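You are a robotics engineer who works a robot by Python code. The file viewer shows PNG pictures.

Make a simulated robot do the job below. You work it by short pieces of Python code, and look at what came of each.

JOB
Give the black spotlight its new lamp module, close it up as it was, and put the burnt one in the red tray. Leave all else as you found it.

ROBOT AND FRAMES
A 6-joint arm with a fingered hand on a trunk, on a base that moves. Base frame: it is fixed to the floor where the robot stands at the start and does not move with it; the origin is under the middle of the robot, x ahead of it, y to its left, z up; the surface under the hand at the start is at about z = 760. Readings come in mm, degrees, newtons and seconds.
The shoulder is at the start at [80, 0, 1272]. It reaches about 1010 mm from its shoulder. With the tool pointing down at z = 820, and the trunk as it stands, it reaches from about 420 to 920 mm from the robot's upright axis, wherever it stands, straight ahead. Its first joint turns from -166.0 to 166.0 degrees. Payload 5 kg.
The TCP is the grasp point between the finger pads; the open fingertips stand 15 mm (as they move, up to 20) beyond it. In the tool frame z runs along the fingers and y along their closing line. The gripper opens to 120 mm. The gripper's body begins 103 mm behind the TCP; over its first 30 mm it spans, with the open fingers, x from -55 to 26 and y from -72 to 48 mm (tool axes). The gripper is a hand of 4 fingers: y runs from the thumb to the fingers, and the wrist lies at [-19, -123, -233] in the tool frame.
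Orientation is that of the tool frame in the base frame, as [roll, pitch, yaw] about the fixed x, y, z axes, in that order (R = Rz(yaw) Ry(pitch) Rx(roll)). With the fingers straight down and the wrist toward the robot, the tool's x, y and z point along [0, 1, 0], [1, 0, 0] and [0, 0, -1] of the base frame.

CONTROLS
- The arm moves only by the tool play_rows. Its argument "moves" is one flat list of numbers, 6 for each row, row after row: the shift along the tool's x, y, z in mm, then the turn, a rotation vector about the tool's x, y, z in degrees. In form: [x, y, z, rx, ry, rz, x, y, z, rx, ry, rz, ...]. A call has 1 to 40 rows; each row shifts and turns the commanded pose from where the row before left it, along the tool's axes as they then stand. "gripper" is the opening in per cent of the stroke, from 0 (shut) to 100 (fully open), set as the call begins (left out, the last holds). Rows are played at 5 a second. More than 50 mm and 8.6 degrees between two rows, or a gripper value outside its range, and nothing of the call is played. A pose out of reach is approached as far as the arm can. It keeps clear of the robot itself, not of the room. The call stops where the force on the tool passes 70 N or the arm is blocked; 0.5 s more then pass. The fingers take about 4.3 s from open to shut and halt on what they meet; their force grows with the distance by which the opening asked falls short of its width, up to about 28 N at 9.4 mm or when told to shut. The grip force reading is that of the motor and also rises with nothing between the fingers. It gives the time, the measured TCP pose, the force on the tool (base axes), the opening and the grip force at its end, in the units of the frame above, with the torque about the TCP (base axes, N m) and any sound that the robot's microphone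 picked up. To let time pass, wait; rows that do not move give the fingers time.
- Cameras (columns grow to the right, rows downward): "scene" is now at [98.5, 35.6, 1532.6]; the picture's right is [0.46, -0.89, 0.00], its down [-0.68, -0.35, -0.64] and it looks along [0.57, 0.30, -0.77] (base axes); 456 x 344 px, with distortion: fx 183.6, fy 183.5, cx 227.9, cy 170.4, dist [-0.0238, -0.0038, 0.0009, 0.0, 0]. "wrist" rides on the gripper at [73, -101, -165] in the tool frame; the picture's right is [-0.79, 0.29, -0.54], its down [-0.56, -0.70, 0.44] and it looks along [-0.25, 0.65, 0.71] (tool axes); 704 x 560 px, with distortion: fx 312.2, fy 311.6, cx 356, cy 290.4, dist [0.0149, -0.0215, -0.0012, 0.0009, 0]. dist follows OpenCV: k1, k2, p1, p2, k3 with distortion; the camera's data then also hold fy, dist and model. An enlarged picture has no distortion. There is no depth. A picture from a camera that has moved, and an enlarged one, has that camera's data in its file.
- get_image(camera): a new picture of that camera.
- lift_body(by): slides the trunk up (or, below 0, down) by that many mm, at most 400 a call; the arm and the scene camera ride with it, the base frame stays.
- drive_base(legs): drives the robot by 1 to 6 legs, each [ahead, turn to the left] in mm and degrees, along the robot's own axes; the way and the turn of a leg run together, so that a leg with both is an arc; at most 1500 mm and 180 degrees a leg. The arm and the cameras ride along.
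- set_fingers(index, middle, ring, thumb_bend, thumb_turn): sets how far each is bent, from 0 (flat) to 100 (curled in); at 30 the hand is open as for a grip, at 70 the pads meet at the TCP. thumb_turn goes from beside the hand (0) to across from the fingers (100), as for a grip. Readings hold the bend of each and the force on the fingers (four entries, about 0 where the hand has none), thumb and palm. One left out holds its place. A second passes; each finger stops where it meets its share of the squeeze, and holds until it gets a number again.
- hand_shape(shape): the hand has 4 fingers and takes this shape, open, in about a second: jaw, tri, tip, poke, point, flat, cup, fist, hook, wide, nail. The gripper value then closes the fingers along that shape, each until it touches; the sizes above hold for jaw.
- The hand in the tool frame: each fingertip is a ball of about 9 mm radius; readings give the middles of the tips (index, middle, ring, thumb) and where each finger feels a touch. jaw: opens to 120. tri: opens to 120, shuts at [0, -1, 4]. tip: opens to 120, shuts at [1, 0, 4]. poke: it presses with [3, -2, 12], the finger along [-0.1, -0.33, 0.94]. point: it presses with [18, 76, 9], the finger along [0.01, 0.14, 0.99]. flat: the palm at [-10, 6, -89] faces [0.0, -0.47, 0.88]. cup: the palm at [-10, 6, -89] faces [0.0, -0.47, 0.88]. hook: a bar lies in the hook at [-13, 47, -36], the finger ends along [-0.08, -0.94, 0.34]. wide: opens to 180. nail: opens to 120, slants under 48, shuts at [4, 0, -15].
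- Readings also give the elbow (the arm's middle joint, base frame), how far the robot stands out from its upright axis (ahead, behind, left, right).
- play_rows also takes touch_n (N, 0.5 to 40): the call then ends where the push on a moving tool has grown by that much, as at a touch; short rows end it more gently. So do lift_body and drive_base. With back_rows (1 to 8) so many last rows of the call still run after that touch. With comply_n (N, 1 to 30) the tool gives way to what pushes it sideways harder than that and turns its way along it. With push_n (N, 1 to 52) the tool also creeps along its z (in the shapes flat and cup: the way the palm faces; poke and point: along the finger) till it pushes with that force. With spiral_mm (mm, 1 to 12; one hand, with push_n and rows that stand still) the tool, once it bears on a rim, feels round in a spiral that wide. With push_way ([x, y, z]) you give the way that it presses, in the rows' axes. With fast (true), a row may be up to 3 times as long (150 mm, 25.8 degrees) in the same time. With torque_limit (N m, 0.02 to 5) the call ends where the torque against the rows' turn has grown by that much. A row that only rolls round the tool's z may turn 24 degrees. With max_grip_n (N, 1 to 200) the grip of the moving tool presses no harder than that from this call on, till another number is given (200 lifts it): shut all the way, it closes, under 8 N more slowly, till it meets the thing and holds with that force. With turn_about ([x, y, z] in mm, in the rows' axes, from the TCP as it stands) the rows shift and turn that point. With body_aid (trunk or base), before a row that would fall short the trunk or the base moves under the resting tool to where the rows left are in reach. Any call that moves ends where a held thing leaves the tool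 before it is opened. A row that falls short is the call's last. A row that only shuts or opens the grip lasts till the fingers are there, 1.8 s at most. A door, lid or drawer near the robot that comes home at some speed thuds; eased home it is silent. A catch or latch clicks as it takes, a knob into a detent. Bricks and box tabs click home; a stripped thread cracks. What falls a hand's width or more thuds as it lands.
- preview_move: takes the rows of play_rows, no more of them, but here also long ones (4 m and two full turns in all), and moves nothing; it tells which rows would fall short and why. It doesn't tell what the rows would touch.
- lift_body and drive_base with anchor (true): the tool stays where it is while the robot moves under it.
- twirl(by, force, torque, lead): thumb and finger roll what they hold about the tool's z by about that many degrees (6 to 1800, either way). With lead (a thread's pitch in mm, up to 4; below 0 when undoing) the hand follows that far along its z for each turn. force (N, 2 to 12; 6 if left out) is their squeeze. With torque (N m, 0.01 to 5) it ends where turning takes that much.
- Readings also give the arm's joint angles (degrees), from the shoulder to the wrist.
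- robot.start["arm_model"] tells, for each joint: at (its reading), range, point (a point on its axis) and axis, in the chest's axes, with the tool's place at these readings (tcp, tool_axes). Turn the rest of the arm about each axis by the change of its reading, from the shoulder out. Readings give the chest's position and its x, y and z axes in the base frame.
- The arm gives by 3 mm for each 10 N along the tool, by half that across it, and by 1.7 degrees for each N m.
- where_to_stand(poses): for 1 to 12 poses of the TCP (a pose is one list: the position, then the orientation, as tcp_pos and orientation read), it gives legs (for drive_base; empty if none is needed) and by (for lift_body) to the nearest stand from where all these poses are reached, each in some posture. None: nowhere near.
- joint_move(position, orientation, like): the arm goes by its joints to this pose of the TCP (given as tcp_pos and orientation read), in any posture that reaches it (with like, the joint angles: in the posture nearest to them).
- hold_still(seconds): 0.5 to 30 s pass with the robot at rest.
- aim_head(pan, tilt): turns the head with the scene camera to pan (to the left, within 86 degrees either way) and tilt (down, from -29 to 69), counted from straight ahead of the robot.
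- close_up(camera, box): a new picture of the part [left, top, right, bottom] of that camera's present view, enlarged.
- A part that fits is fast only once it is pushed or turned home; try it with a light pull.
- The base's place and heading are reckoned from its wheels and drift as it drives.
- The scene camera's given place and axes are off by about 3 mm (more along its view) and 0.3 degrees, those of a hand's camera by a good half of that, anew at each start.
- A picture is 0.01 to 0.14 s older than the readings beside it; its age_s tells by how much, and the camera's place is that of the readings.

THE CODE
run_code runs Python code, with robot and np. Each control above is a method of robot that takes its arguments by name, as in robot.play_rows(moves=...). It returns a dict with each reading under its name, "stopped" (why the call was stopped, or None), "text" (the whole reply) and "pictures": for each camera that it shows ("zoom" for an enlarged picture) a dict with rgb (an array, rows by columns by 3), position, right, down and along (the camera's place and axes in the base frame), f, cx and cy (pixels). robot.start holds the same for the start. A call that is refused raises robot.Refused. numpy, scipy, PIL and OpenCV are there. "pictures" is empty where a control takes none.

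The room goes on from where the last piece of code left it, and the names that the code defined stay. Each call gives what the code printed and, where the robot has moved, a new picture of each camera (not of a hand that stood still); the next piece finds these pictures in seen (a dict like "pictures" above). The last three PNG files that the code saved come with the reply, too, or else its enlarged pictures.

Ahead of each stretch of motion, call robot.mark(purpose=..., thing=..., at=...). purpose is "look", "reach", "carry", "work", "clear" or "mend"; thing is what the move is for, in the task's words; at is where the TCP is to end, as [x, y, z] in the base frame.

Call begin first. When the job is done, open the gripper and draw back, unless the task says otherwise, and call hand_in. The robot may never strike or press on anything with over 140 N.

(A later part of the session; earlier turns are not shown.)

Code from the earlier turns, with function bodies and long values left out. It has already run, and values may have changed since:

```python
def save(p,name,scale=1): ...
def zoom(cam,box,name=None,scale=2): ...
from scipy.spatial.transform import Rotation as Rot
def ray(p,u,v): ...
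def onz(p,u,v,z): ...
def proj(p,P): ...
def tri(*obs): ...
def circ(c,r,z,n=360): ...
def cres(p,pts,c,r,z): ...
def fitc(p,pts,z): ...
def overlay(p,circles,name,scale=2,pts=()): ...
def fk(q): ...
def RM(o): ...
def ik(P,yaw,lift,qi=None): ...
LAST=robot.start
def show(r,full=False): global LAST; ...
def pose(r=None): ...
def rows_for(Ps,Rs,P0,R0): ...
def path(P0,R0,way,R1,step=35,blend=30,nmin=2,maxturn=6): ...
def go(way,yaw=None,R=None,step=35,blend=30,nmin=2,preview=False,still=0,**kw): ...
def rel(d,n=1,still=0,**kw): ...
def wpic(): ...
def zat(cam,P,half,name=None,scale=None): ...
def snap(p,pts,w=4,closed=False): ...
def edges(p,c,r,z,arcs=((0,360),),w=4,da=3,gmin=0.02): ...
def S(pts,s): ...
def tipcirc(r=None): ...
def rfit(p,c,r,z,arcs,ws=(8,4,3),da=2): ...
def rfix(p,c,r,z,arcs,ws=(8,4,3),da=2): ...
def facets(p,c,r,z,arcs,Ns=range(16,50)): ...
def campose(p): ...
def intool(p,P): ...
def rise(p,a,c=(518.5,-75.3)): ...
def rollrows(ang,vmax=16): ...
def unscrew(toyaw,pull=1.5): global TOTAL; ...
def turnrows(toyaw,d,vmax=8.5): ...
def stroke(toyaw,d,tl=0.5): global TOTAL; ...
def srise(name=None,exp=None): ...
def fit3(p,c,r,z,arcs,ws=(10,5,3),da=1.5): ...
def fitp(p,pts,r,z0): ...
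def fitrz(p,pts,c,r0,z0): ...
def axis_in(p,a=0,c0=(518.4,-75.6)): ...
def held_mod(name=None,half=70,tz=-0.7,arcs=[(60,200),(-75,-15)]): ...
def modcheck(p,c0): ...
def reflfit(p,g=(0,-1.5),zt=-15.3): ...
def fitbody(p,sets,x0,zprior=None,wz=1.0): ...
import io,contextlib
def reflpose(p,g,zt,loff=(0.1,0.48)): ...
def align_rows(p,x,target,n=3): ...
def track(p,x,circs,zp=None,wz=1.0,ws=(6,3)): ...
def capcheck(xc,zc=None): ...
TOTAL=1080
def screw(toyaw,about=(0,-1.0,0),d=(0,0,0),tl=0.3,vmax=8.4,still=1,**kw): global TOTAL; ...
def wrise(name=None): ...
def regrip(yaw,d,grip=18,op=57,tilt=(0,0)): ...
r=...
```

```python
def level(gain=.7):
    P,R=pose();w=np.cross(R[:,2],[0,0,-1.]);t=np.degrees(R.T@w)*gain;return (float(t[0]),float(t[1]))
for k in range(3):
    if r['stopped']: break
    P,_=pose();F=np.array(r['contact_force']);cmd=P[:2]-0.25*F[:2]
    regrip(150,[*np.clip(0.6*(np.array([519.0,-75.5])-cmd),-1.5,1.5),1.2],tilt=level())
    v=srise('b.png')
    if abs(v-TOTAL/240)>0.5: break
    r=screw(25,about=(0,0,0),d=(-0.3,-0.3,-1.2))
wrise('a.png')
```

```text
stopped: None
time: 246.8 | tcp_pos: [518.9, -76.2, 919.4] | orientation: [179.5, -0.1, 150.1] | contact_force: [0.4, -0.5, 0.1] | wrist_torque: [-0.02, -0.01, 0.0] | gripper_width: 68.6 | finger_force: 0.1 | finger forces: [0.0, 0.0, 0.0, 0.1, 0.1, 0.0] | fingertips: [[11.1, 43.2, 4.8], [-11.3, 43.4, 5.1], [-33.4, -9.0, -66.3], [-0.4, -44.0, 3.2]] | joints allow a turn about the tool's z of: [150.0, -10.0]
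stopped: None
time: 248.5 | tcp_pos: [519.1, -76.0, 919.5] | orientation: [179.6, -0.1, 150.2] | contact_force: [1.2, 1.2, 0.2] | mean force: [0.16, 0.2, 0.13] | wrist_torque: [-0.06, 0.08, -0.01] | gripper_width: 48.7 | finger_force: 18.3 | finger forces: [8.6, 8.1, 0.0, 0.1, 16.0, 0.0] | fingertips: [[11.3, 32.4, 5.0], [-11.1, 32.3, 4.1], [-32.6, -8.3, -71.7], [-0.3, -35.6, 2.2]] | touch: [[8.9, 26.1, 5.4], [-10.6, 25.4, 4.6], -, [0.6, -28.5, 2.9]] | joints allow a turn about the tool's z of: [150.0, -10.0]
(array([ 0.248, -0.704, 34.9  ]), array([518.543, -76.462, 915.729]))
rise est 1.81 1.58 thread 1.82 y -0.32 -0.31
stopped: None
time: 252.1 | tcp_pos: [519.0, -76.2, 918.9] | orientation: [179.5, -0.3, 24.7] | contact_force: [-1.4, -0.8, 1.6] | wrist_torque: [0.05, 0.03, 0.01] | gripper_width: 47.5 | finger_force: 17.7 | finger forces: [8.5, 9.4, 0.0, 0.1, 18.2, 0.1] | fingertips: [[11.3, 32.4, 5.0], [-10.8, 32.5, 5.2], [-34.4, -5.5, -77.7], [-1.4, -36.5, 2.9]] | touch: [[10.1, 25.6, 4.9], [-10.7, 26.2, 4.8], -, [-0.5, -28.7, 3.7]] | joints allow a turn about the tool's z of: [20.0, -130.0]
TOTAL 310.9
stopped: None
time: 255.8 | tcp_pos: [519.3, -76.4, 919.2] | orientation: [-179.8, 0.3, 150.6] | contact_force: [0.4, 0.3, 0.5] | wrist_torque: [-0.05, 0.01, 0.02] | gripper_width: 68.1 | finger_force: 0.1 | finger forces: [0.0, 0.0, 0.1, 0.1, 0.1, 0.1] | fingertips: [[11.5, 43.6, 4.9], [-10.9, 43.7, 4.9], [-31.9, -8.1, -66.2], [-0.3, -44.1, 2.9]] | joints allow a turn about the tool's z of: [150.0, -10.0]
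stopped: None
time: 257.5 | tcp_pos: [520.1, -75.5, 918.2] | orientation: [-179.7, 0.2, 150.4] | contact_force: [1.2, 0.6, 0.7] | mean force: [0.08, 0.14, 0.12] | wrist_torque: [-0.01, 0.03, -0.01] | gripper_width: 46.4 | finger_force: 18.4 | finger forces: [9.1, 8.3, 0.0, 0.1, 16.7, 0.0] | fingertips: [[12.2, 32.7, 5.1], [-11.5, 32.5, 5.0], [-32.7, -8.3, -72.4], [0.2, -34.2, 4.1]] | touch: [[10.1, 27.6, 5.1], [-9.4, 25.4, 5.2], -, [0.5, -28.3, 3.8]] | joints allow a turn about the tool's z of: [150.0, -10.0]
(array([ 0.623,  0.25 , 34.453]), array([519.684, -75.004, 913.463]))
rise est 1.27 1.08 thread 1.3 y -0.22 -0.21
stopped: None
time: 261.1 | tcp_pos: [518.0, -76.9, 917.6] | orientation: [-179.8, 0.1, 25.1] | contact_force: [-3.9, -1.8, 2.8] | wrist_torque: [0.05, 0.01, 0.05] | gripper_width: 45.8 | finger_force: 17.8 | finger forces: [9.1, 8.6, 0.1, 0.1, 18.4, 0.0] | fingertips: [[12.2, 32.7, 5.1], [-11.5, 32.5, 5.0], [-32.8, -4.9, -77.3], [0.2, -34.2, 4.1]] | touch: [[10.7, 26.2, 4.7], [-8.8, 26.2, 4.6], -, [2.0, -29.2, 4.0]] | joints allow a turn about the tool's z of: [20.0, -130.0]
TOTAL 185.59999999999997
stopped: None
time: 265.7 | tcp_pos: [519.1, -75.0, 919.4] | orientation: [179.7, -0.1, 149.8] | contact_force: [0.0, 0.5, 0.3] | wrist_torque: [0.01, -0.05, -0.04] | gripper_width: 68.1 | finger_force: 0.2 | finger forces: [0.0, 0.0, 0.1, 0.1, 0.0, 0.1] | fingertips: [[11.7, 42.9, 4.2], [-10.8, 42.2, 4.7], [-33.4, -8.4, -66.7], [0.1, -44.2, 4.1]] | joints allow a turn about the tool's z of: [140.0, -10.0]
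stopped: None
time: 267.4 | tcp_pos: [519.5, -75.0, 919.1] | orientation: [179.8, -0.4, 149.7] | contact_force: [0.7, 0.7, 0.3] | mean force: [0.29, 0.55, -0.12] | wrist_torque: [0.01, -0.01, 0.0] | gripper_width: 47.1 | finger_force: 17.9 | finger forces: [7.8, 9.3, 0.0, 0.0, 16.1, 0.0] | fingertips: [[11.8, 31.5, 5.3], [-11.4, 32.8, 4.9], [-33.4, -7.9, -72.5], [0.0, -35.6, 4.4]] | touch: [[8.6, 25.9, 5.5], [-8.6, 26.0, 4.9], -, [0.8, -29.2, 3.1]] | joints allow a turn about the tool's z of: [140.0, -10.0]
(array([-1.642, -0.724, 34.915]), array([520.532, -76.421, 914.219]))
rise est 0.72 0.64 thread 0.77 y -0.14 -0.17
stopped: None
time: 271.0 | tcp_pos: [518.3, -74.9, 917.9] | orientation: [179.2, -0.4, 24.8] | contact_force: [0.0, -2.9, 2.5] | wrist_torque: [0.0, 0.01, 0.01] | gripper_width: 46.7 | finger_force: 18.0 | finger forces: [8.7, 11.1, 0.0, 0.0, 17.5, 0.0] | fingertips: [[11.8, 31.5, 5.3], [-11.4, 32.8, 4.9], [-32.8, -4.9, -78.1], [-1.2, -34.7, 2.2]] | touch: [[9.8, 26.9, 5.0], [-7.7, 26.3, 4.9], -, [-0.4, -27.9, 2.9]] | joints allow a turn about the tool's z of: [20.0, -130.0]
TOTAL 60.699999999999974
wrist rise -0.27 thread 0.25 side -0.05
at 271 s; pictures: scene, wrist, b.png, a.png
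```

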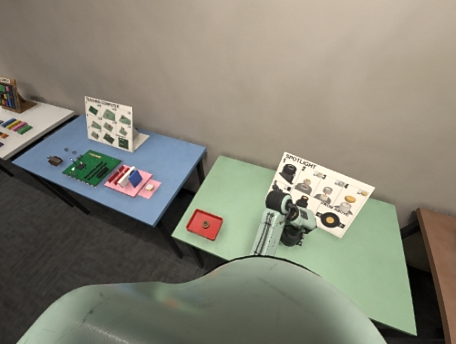

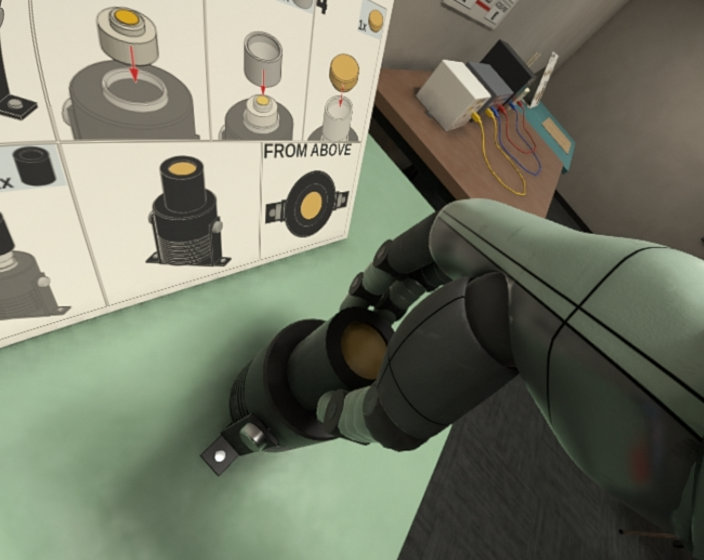

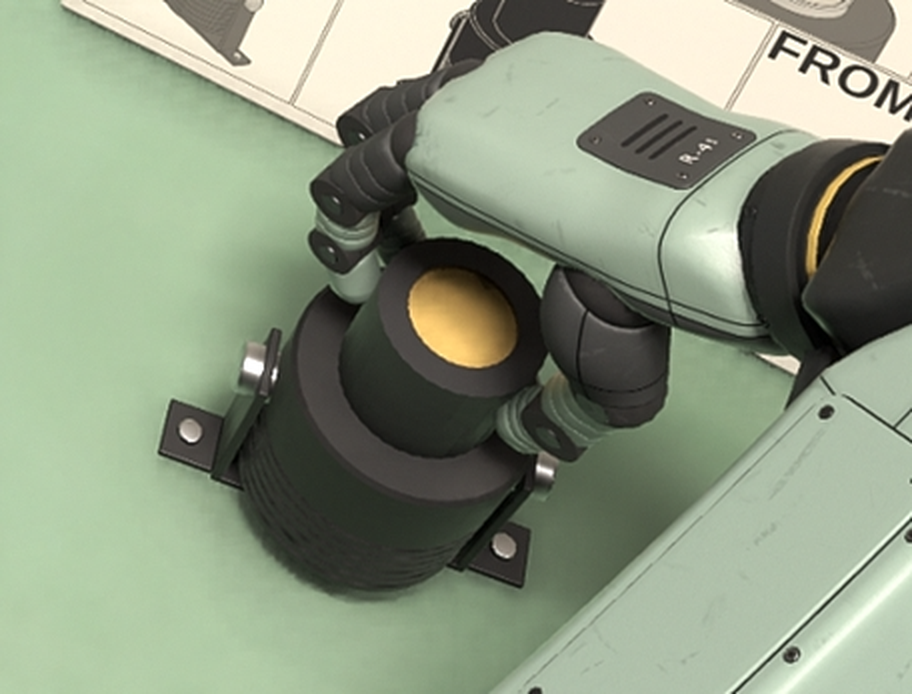

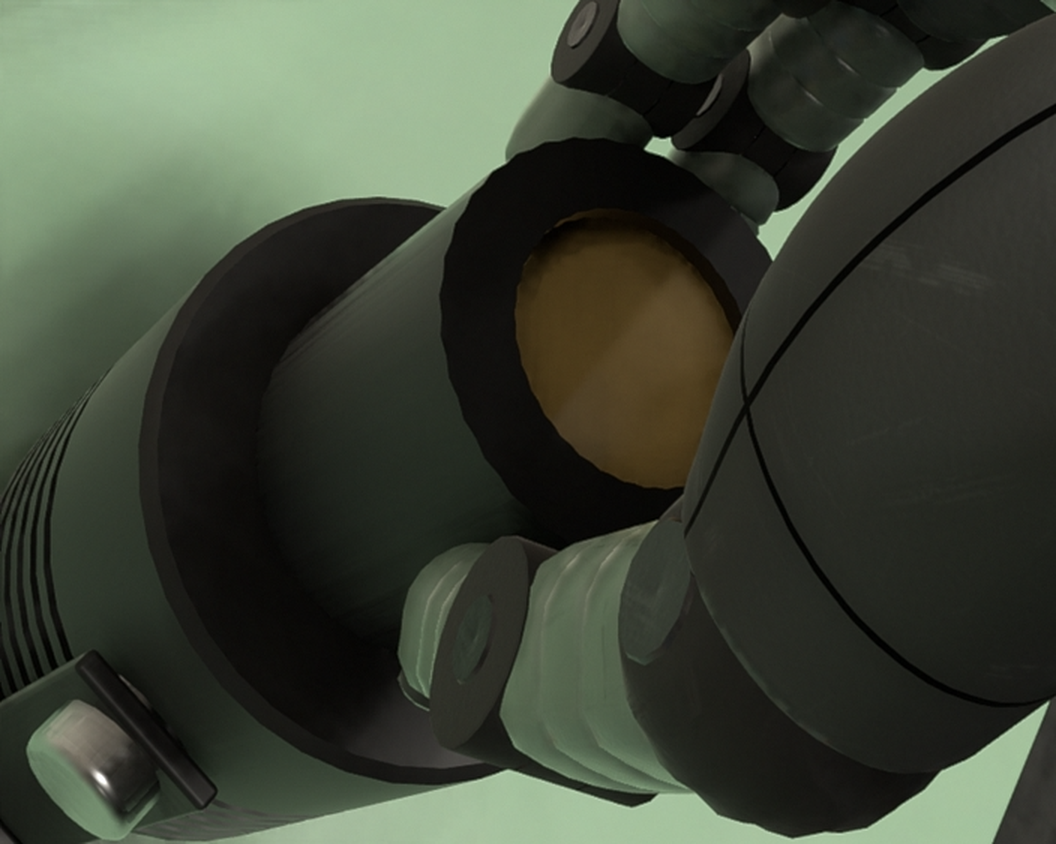

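```python
regrip(155,[0.3,-0.7,1.2],tilt=level(.5))
v=srise()
y0=LAST['orientation'][2]
r=show(robot.play_rows(moves=[0,0,0.1,0,0,3]+[0,0,0.1,0,0,6]*5+[0,0,0.01,0,0,2]*33,torque_limit=0.28),True)
TOTAL+=r['orientation'][2]-y0;print('TOTAL',TOTAL)
wrise('a.png')
```

```text
stopped: None
time: 274.9 | tcp_pos: [519.4, -76.4, 918.8] | orientation: [179.7, 0.1, 155.3] | contact_force: [0.5, 0.0, 0.6] | wrist_torque: [-0.01, 0.02, 0.0] | gripper_width: 68.9 | finger_force: 0.1 | finger forces: [0.1, 0.1, 0.0, 0.0, 0.0, 0.0] | fingertips: [[10.8, 42.8, 5.4], [-11.3, 43.5, 4.6], [-32.2, -8.0, -65.5], [0.0, -45.1, 2.3]] | joints allow a turn about the tool's z of: [150.0, 0.0]
stopped: None
time: 276.4 | tcp_pos: [519.7, -76.4, 918.6] | orientation: [179.7, -0.1, 155.1] | contact_force: [0.6, 0.4, 0.4] | mean force: [0.05, 0.03, 0.05] | wrist_torque: [0.02, -0.01, -0.03] | gripper_width: 48.9 | finger_force: 18.6 | finger forces: [8.2, 7.0, 0.1, 0.0, 15.2, 0.1] | fingertips: [[12.0, 32.8, 5.1], [-11.7, 32.8, 3.5], [-33.4, -7.8, -70.8], [-0.8, -34.2, 3.0]] | touch: [[9.0, 27.0, 5.1], [-8.8, 27.0, 4.1], -, [-0.4, -27.3, 2.4]] | joints allow a turn about the tool's z of: [150.0, 0.0]
(array([ 0.15 ,  0.341, 34.554]), array([519.71 , -76.006, 914.735]))
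rise est 0.28 0.29 thread 0.25 y -0.03 -0.08
time: 283.1
tcp_pos: [518.9, -76.5, 918.5]
orientation: [179.8, -0.2, 97.0]
contact_force: [-0.2, -1.8, 0.1]
wrist_torque: [-0.01, -0.01, 0.27]
gripper_width: 47.2
finger_force: 18.0
shape: tri
bend: [54.0, 54.0, 100.0, 56.0, 100.0]
finger forces: [10.2, 6.3, 0.1, 0.0, 16.3, 0.0]
fingertips: [[11.9, 32.6, 4.9], [-12.4, 32.6, 3.6], [-34.0, -5.2, -76.9], [-0.8, -34.2, 3.0]]
touch: [[8.8, 27.4, 5.4], [-7.6, 27.2, 3.8], -, [-0.9, -28.0, 2.3]]
joint angles: [19.3, -2.1, 0.0, 122.1, 15.7, -86.0, -22.5]
elbow: [101.3, -9.1, 1016.0]
joints allow a turn about the tool's z of: [90.0, -60.0]
trunk travel left (down, up): [-702.0, 138.0]
robot x, y, heading: [1.5, -1.0, 0.0]
stands out: [598.0, 296.0, 338.0, 338.0]
chest position: [0.5, -1.0, 1423.8]
chest axes: [[1.0, 0.0, -0.0001], [0.0, 1.0, 0.0004], [0.0001, -0.0004, 1.0]]
head pan, tilt: [27.5, 49.9]
stopped in row 20: the torque grew by the amount asked; the commanded pose is now the measured one
TOTAL 2.59999999999998
wrist rise 0.48 thread 0.01 side 0.03
at 283 s; pictures: scene, wrist, a.png
```

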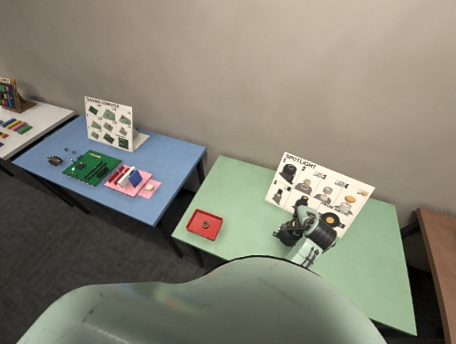

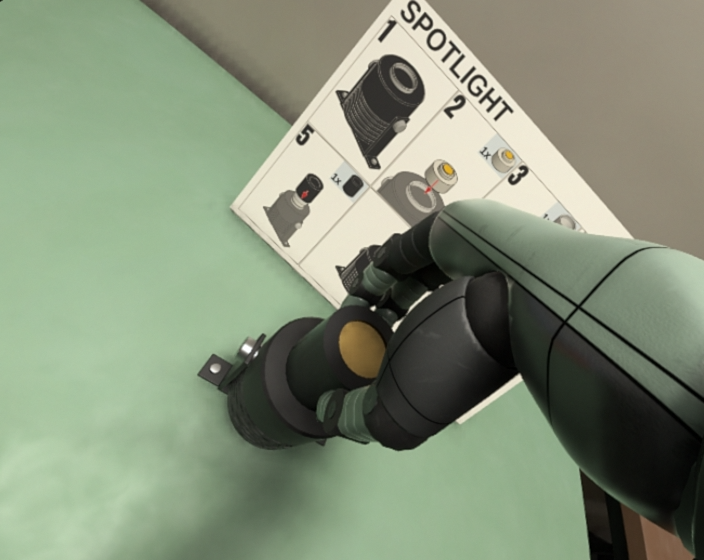

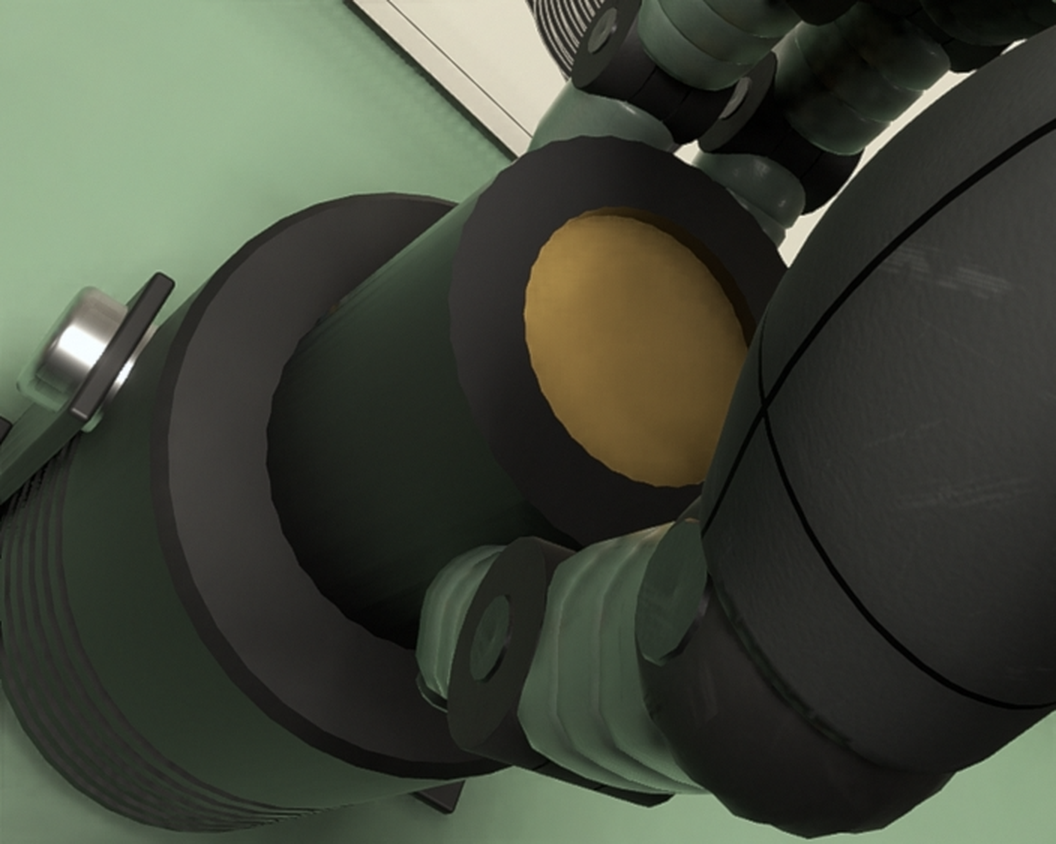

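```python
y0=LAST['orientation'][2];pa=zat('wrist',[518,-75,905],110);f0=facets(pa,axis_in(pa,-33),28.5,880,[(85,215)])
r=show(robot.play_rows(moves=[0,0,0,0,0,0.8]*10,torque_limit=0.17))
TOTAL+=r['orientation'][2]-y0;print('TOTAL',TOTAL)
pb=zat('wrist',[518,-75,905],110);print(f0,facets(pb,axis_in(pb,-35),28.5,880,[(85,215)]))
r=rel([0,0,4.5],n=4,still=1,touch_n=5)
pc=zat('wrist',[518,-75,905],110,'a.png')
```

```text
axis (array([518.832, -73.943]), 0.039, 65) (array([518.846, -73.921]), 0.041, 64)
stopped: None
time: 285.6 | tcp_pos: [518.2, -76.5, 918.6] | orientation: [179.8, -0.2, 89.2] | contact_force: [-2.0, -2.2, 0.2] | wrist_torque: [-0.01, -0.04, 0.37] | gripper_width: 46.8 | finger_force: 18.1 | finger forces: [10.1, 6.9, 0.1, 0.1, 17.0, 0.0] | fingertips: [[11.9, 32.6, 4.9], [-12.4, 32.6, 3.6], [-34.0, -5.2, -76.9], [-1.3, -35.1, 3.1]] | touch: [[8.9, 27.3, 5.1], [-8.0, 26.5, 4.1], -, [-0.9, -28.2, 3.1]] | joints allow a turn about the tool's z of: [80.0, -70.0]
TOTAL -5.200000000000017
axis (array([517.249, -74.501]), 0.025, 65) (array([517.251, -74.53 ]), 0.06, 62)
(36, np.float64(0.121), np.float64(-1.46), 10.0) (36, np.float64(0.132), np.float64(2.48), 10.0)
stopped: stopped in row 3: the force on the tool changed by as much as was asked; the commanded pose now lies on the row's line, as far along as the tool got
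time: 286.7 | tcp_pos: [518.1, -76.2, 918.4] | orientation: [-180.0, -0.3, 89.4] | contact_force: [-0.5, -2.4, 0.1] | wrist_torque: [-0.03, -0.03, 0.35] | gripper_width: 47.8 | finger_force: 18.5 | finger forces: [11.1, 7.9, 0.0, 0.1, 16.4, 0.1] | fingertips: [[10.5, 33.4, 4.2], [-12.4, 32.6, 3.6], [-34.0, -5.2, -76.9], [-1.3, -35.1, 3.1]] | touch: [[8.6, 27.0, 4.2], [-8.2, 27.1, 4.3], -, [-1.1, -27.2, 2.3]] | joints allow a turn about the tool's z of: [80.0, -70.0] | stopped in row 3: the force on the tool changed by as much as was asked; the commanded pose now lies on the row's line, as far along as the tool got
at 287 s; pictures: scene, wrist, a.png
```

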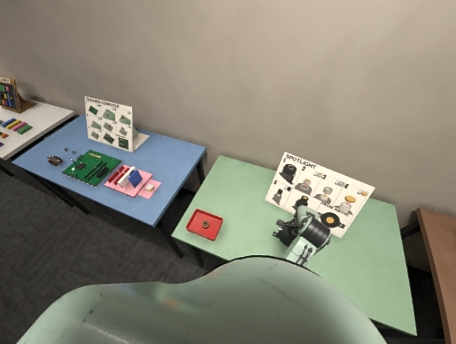

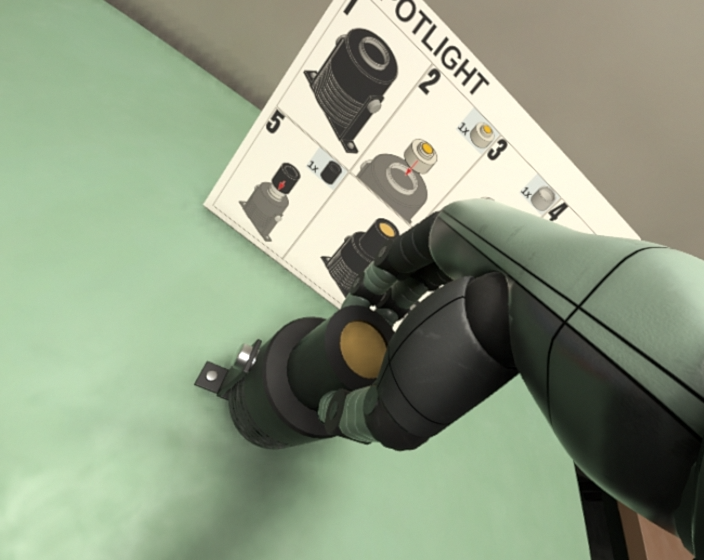

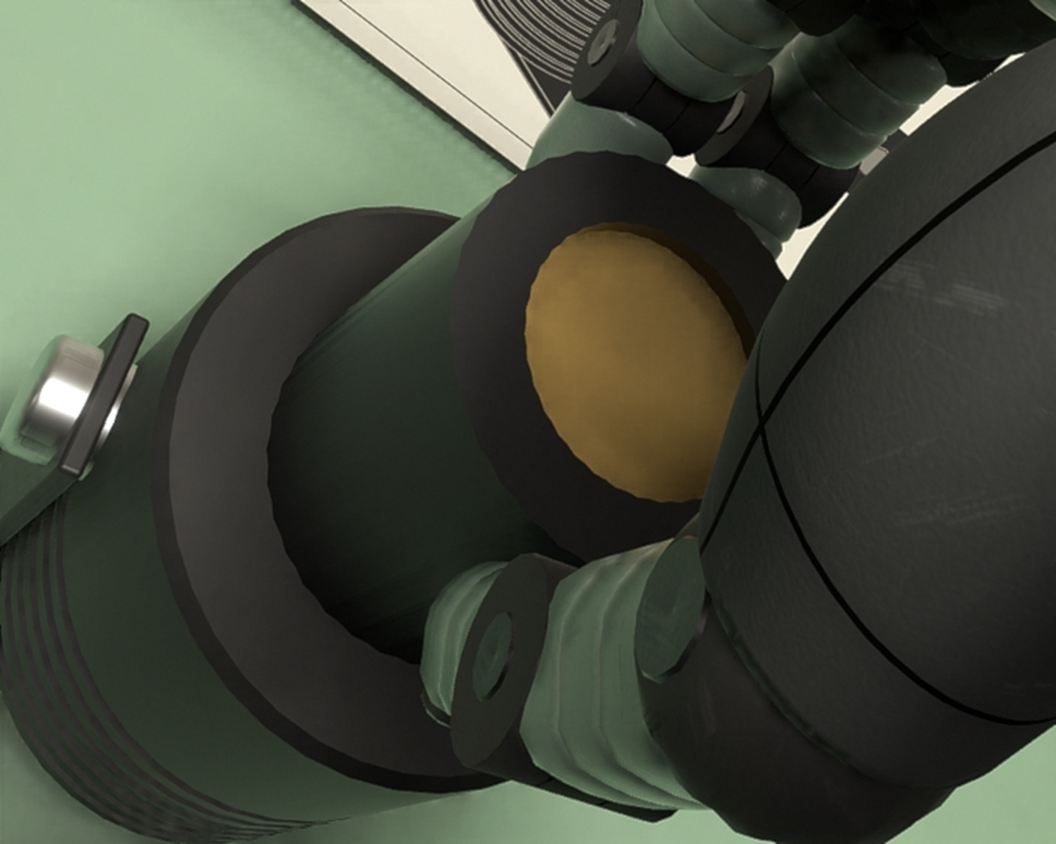

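```python
robot.mark(purpose='clear',thing='black spotlight',at=[490,110,1010])
r=show(robot.play_rows(moves=[0.]*6,gripper=70))
P,_=pose()
r=go([[P[0],P[1],1005],[490,110,1010]],yaw=90,blend=40,step=36,gripper=100,still=1)
TOTAL=0;v=srise('a.png')
zat('scene',[392,323,780],40,'b.png');zat('wrist',[518,-75,880],90,'c.png')
```

```text
stopped: None
time: 288.3 | tcp_pos: [517.7, -75.6, 918.6] | orientation: [180.0, -0.2, 88.5] | contact_force: [0.0, -0.1, -0.9] | mean force: [0.31, -0.79, -0.42] | wrist_torque: [-0.02, -0.01, -0.01] | gripper_width: 82.6 | finger_force: 0.0 | finger forces: [0.0, 0.0, 0.0, 0.0, 0.1, 0.0] | fingertips: [[11.9, 49.6, 4.6], [-11.5, 51.0, 5.1], [-33.1, -8.1, -65.9], [0.3, -51.9, 3.6]] | joints allow a turn about the tool's z of: [80.0, -70.0]
stopped: None
time: 290.8 | tcp_pos: [490.0, 110.0, 1011.7] | orientation: [-179.8, 0.0, 89.8] | contact_force: [0.3, -0.4, 0.4] | wrist_torque: [0.0, 0.0, -0.01] | gripper_width: 119.0 | finger_force: 0.0 | finger forces: [0.1, 0.1, 0.0, 0.1, 0.1, 0.0] | fingertips: [[10.8, 66.5, 4.8], [-11.2, 69.6, 4.9], [-33.3, -8.0, -64.9], [1.2, -69.8, 1.7]] | joints allow a turn about the tool's z of: [30.0, -70.0]
rise est -0.03 -0.02 thread 0.0 y 0.0 -0.09
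at 291 s; pictures: scene, wrist, a.png, b.png, c.png
```

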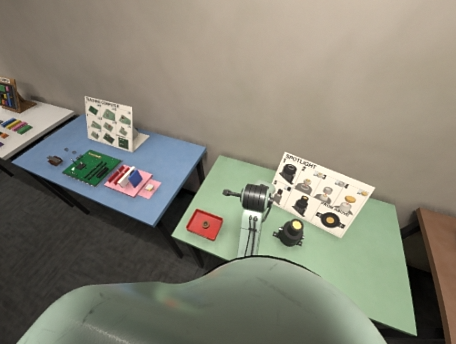

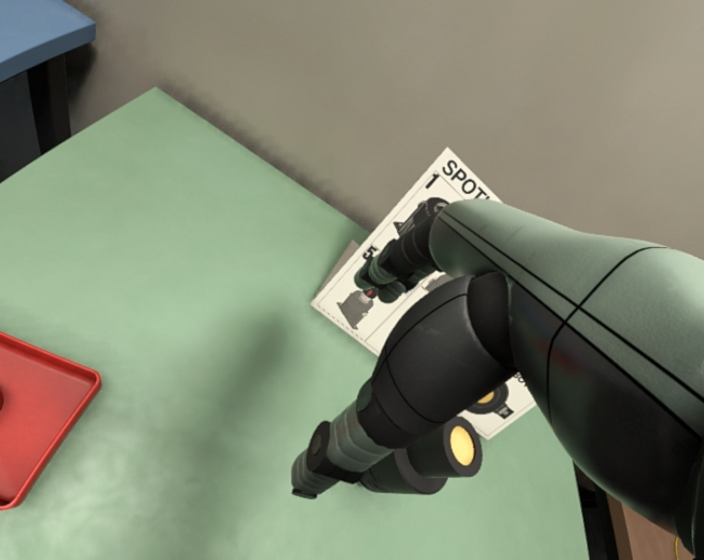

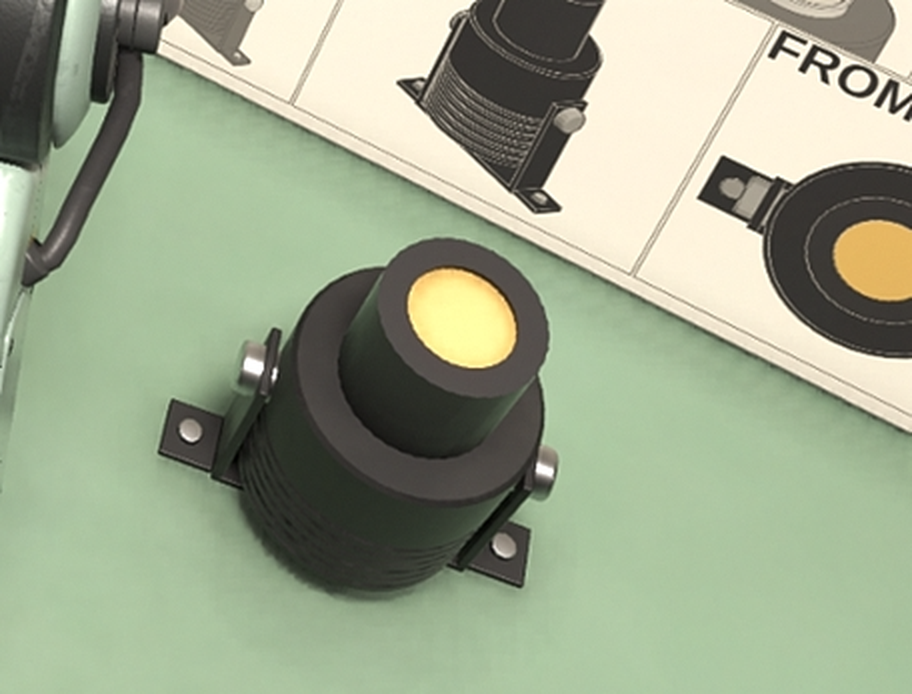

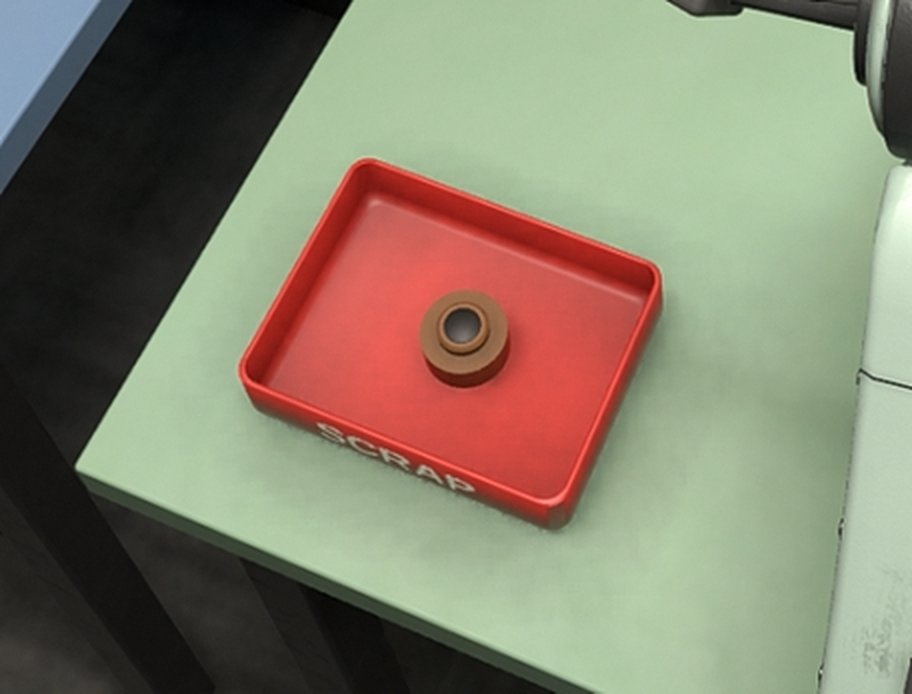

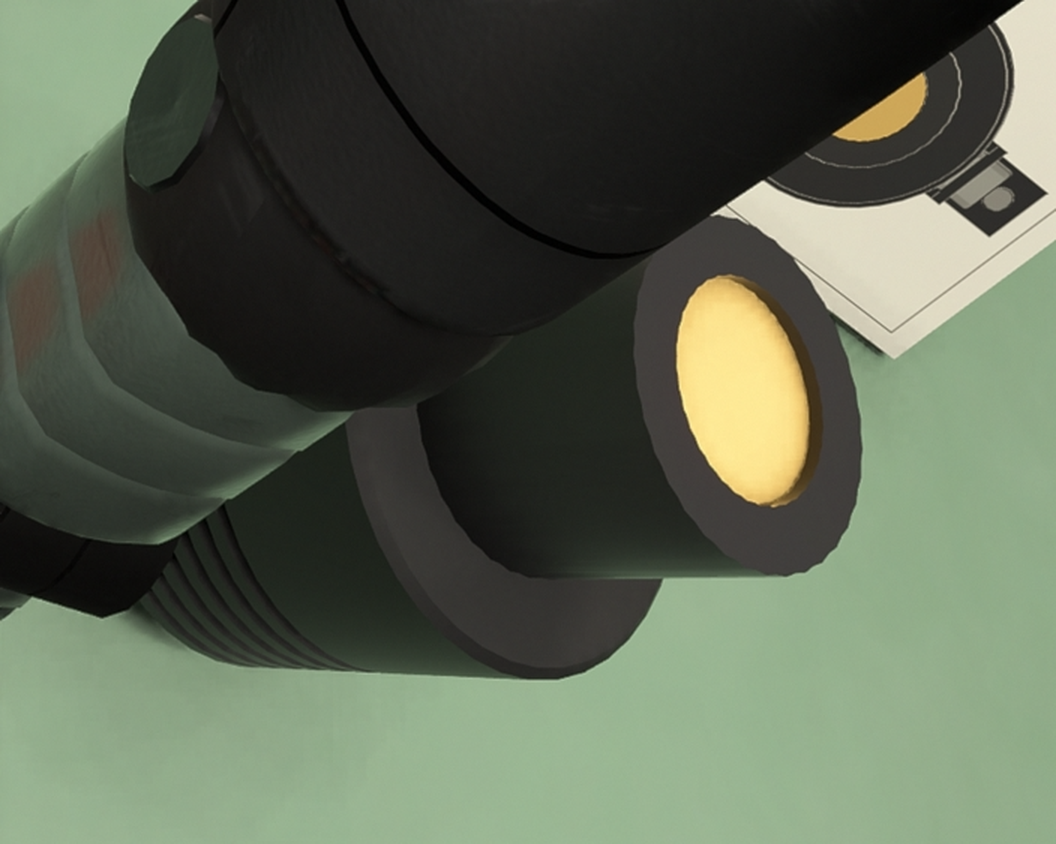

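Request:
hand_in()

```text
Handed in.
```

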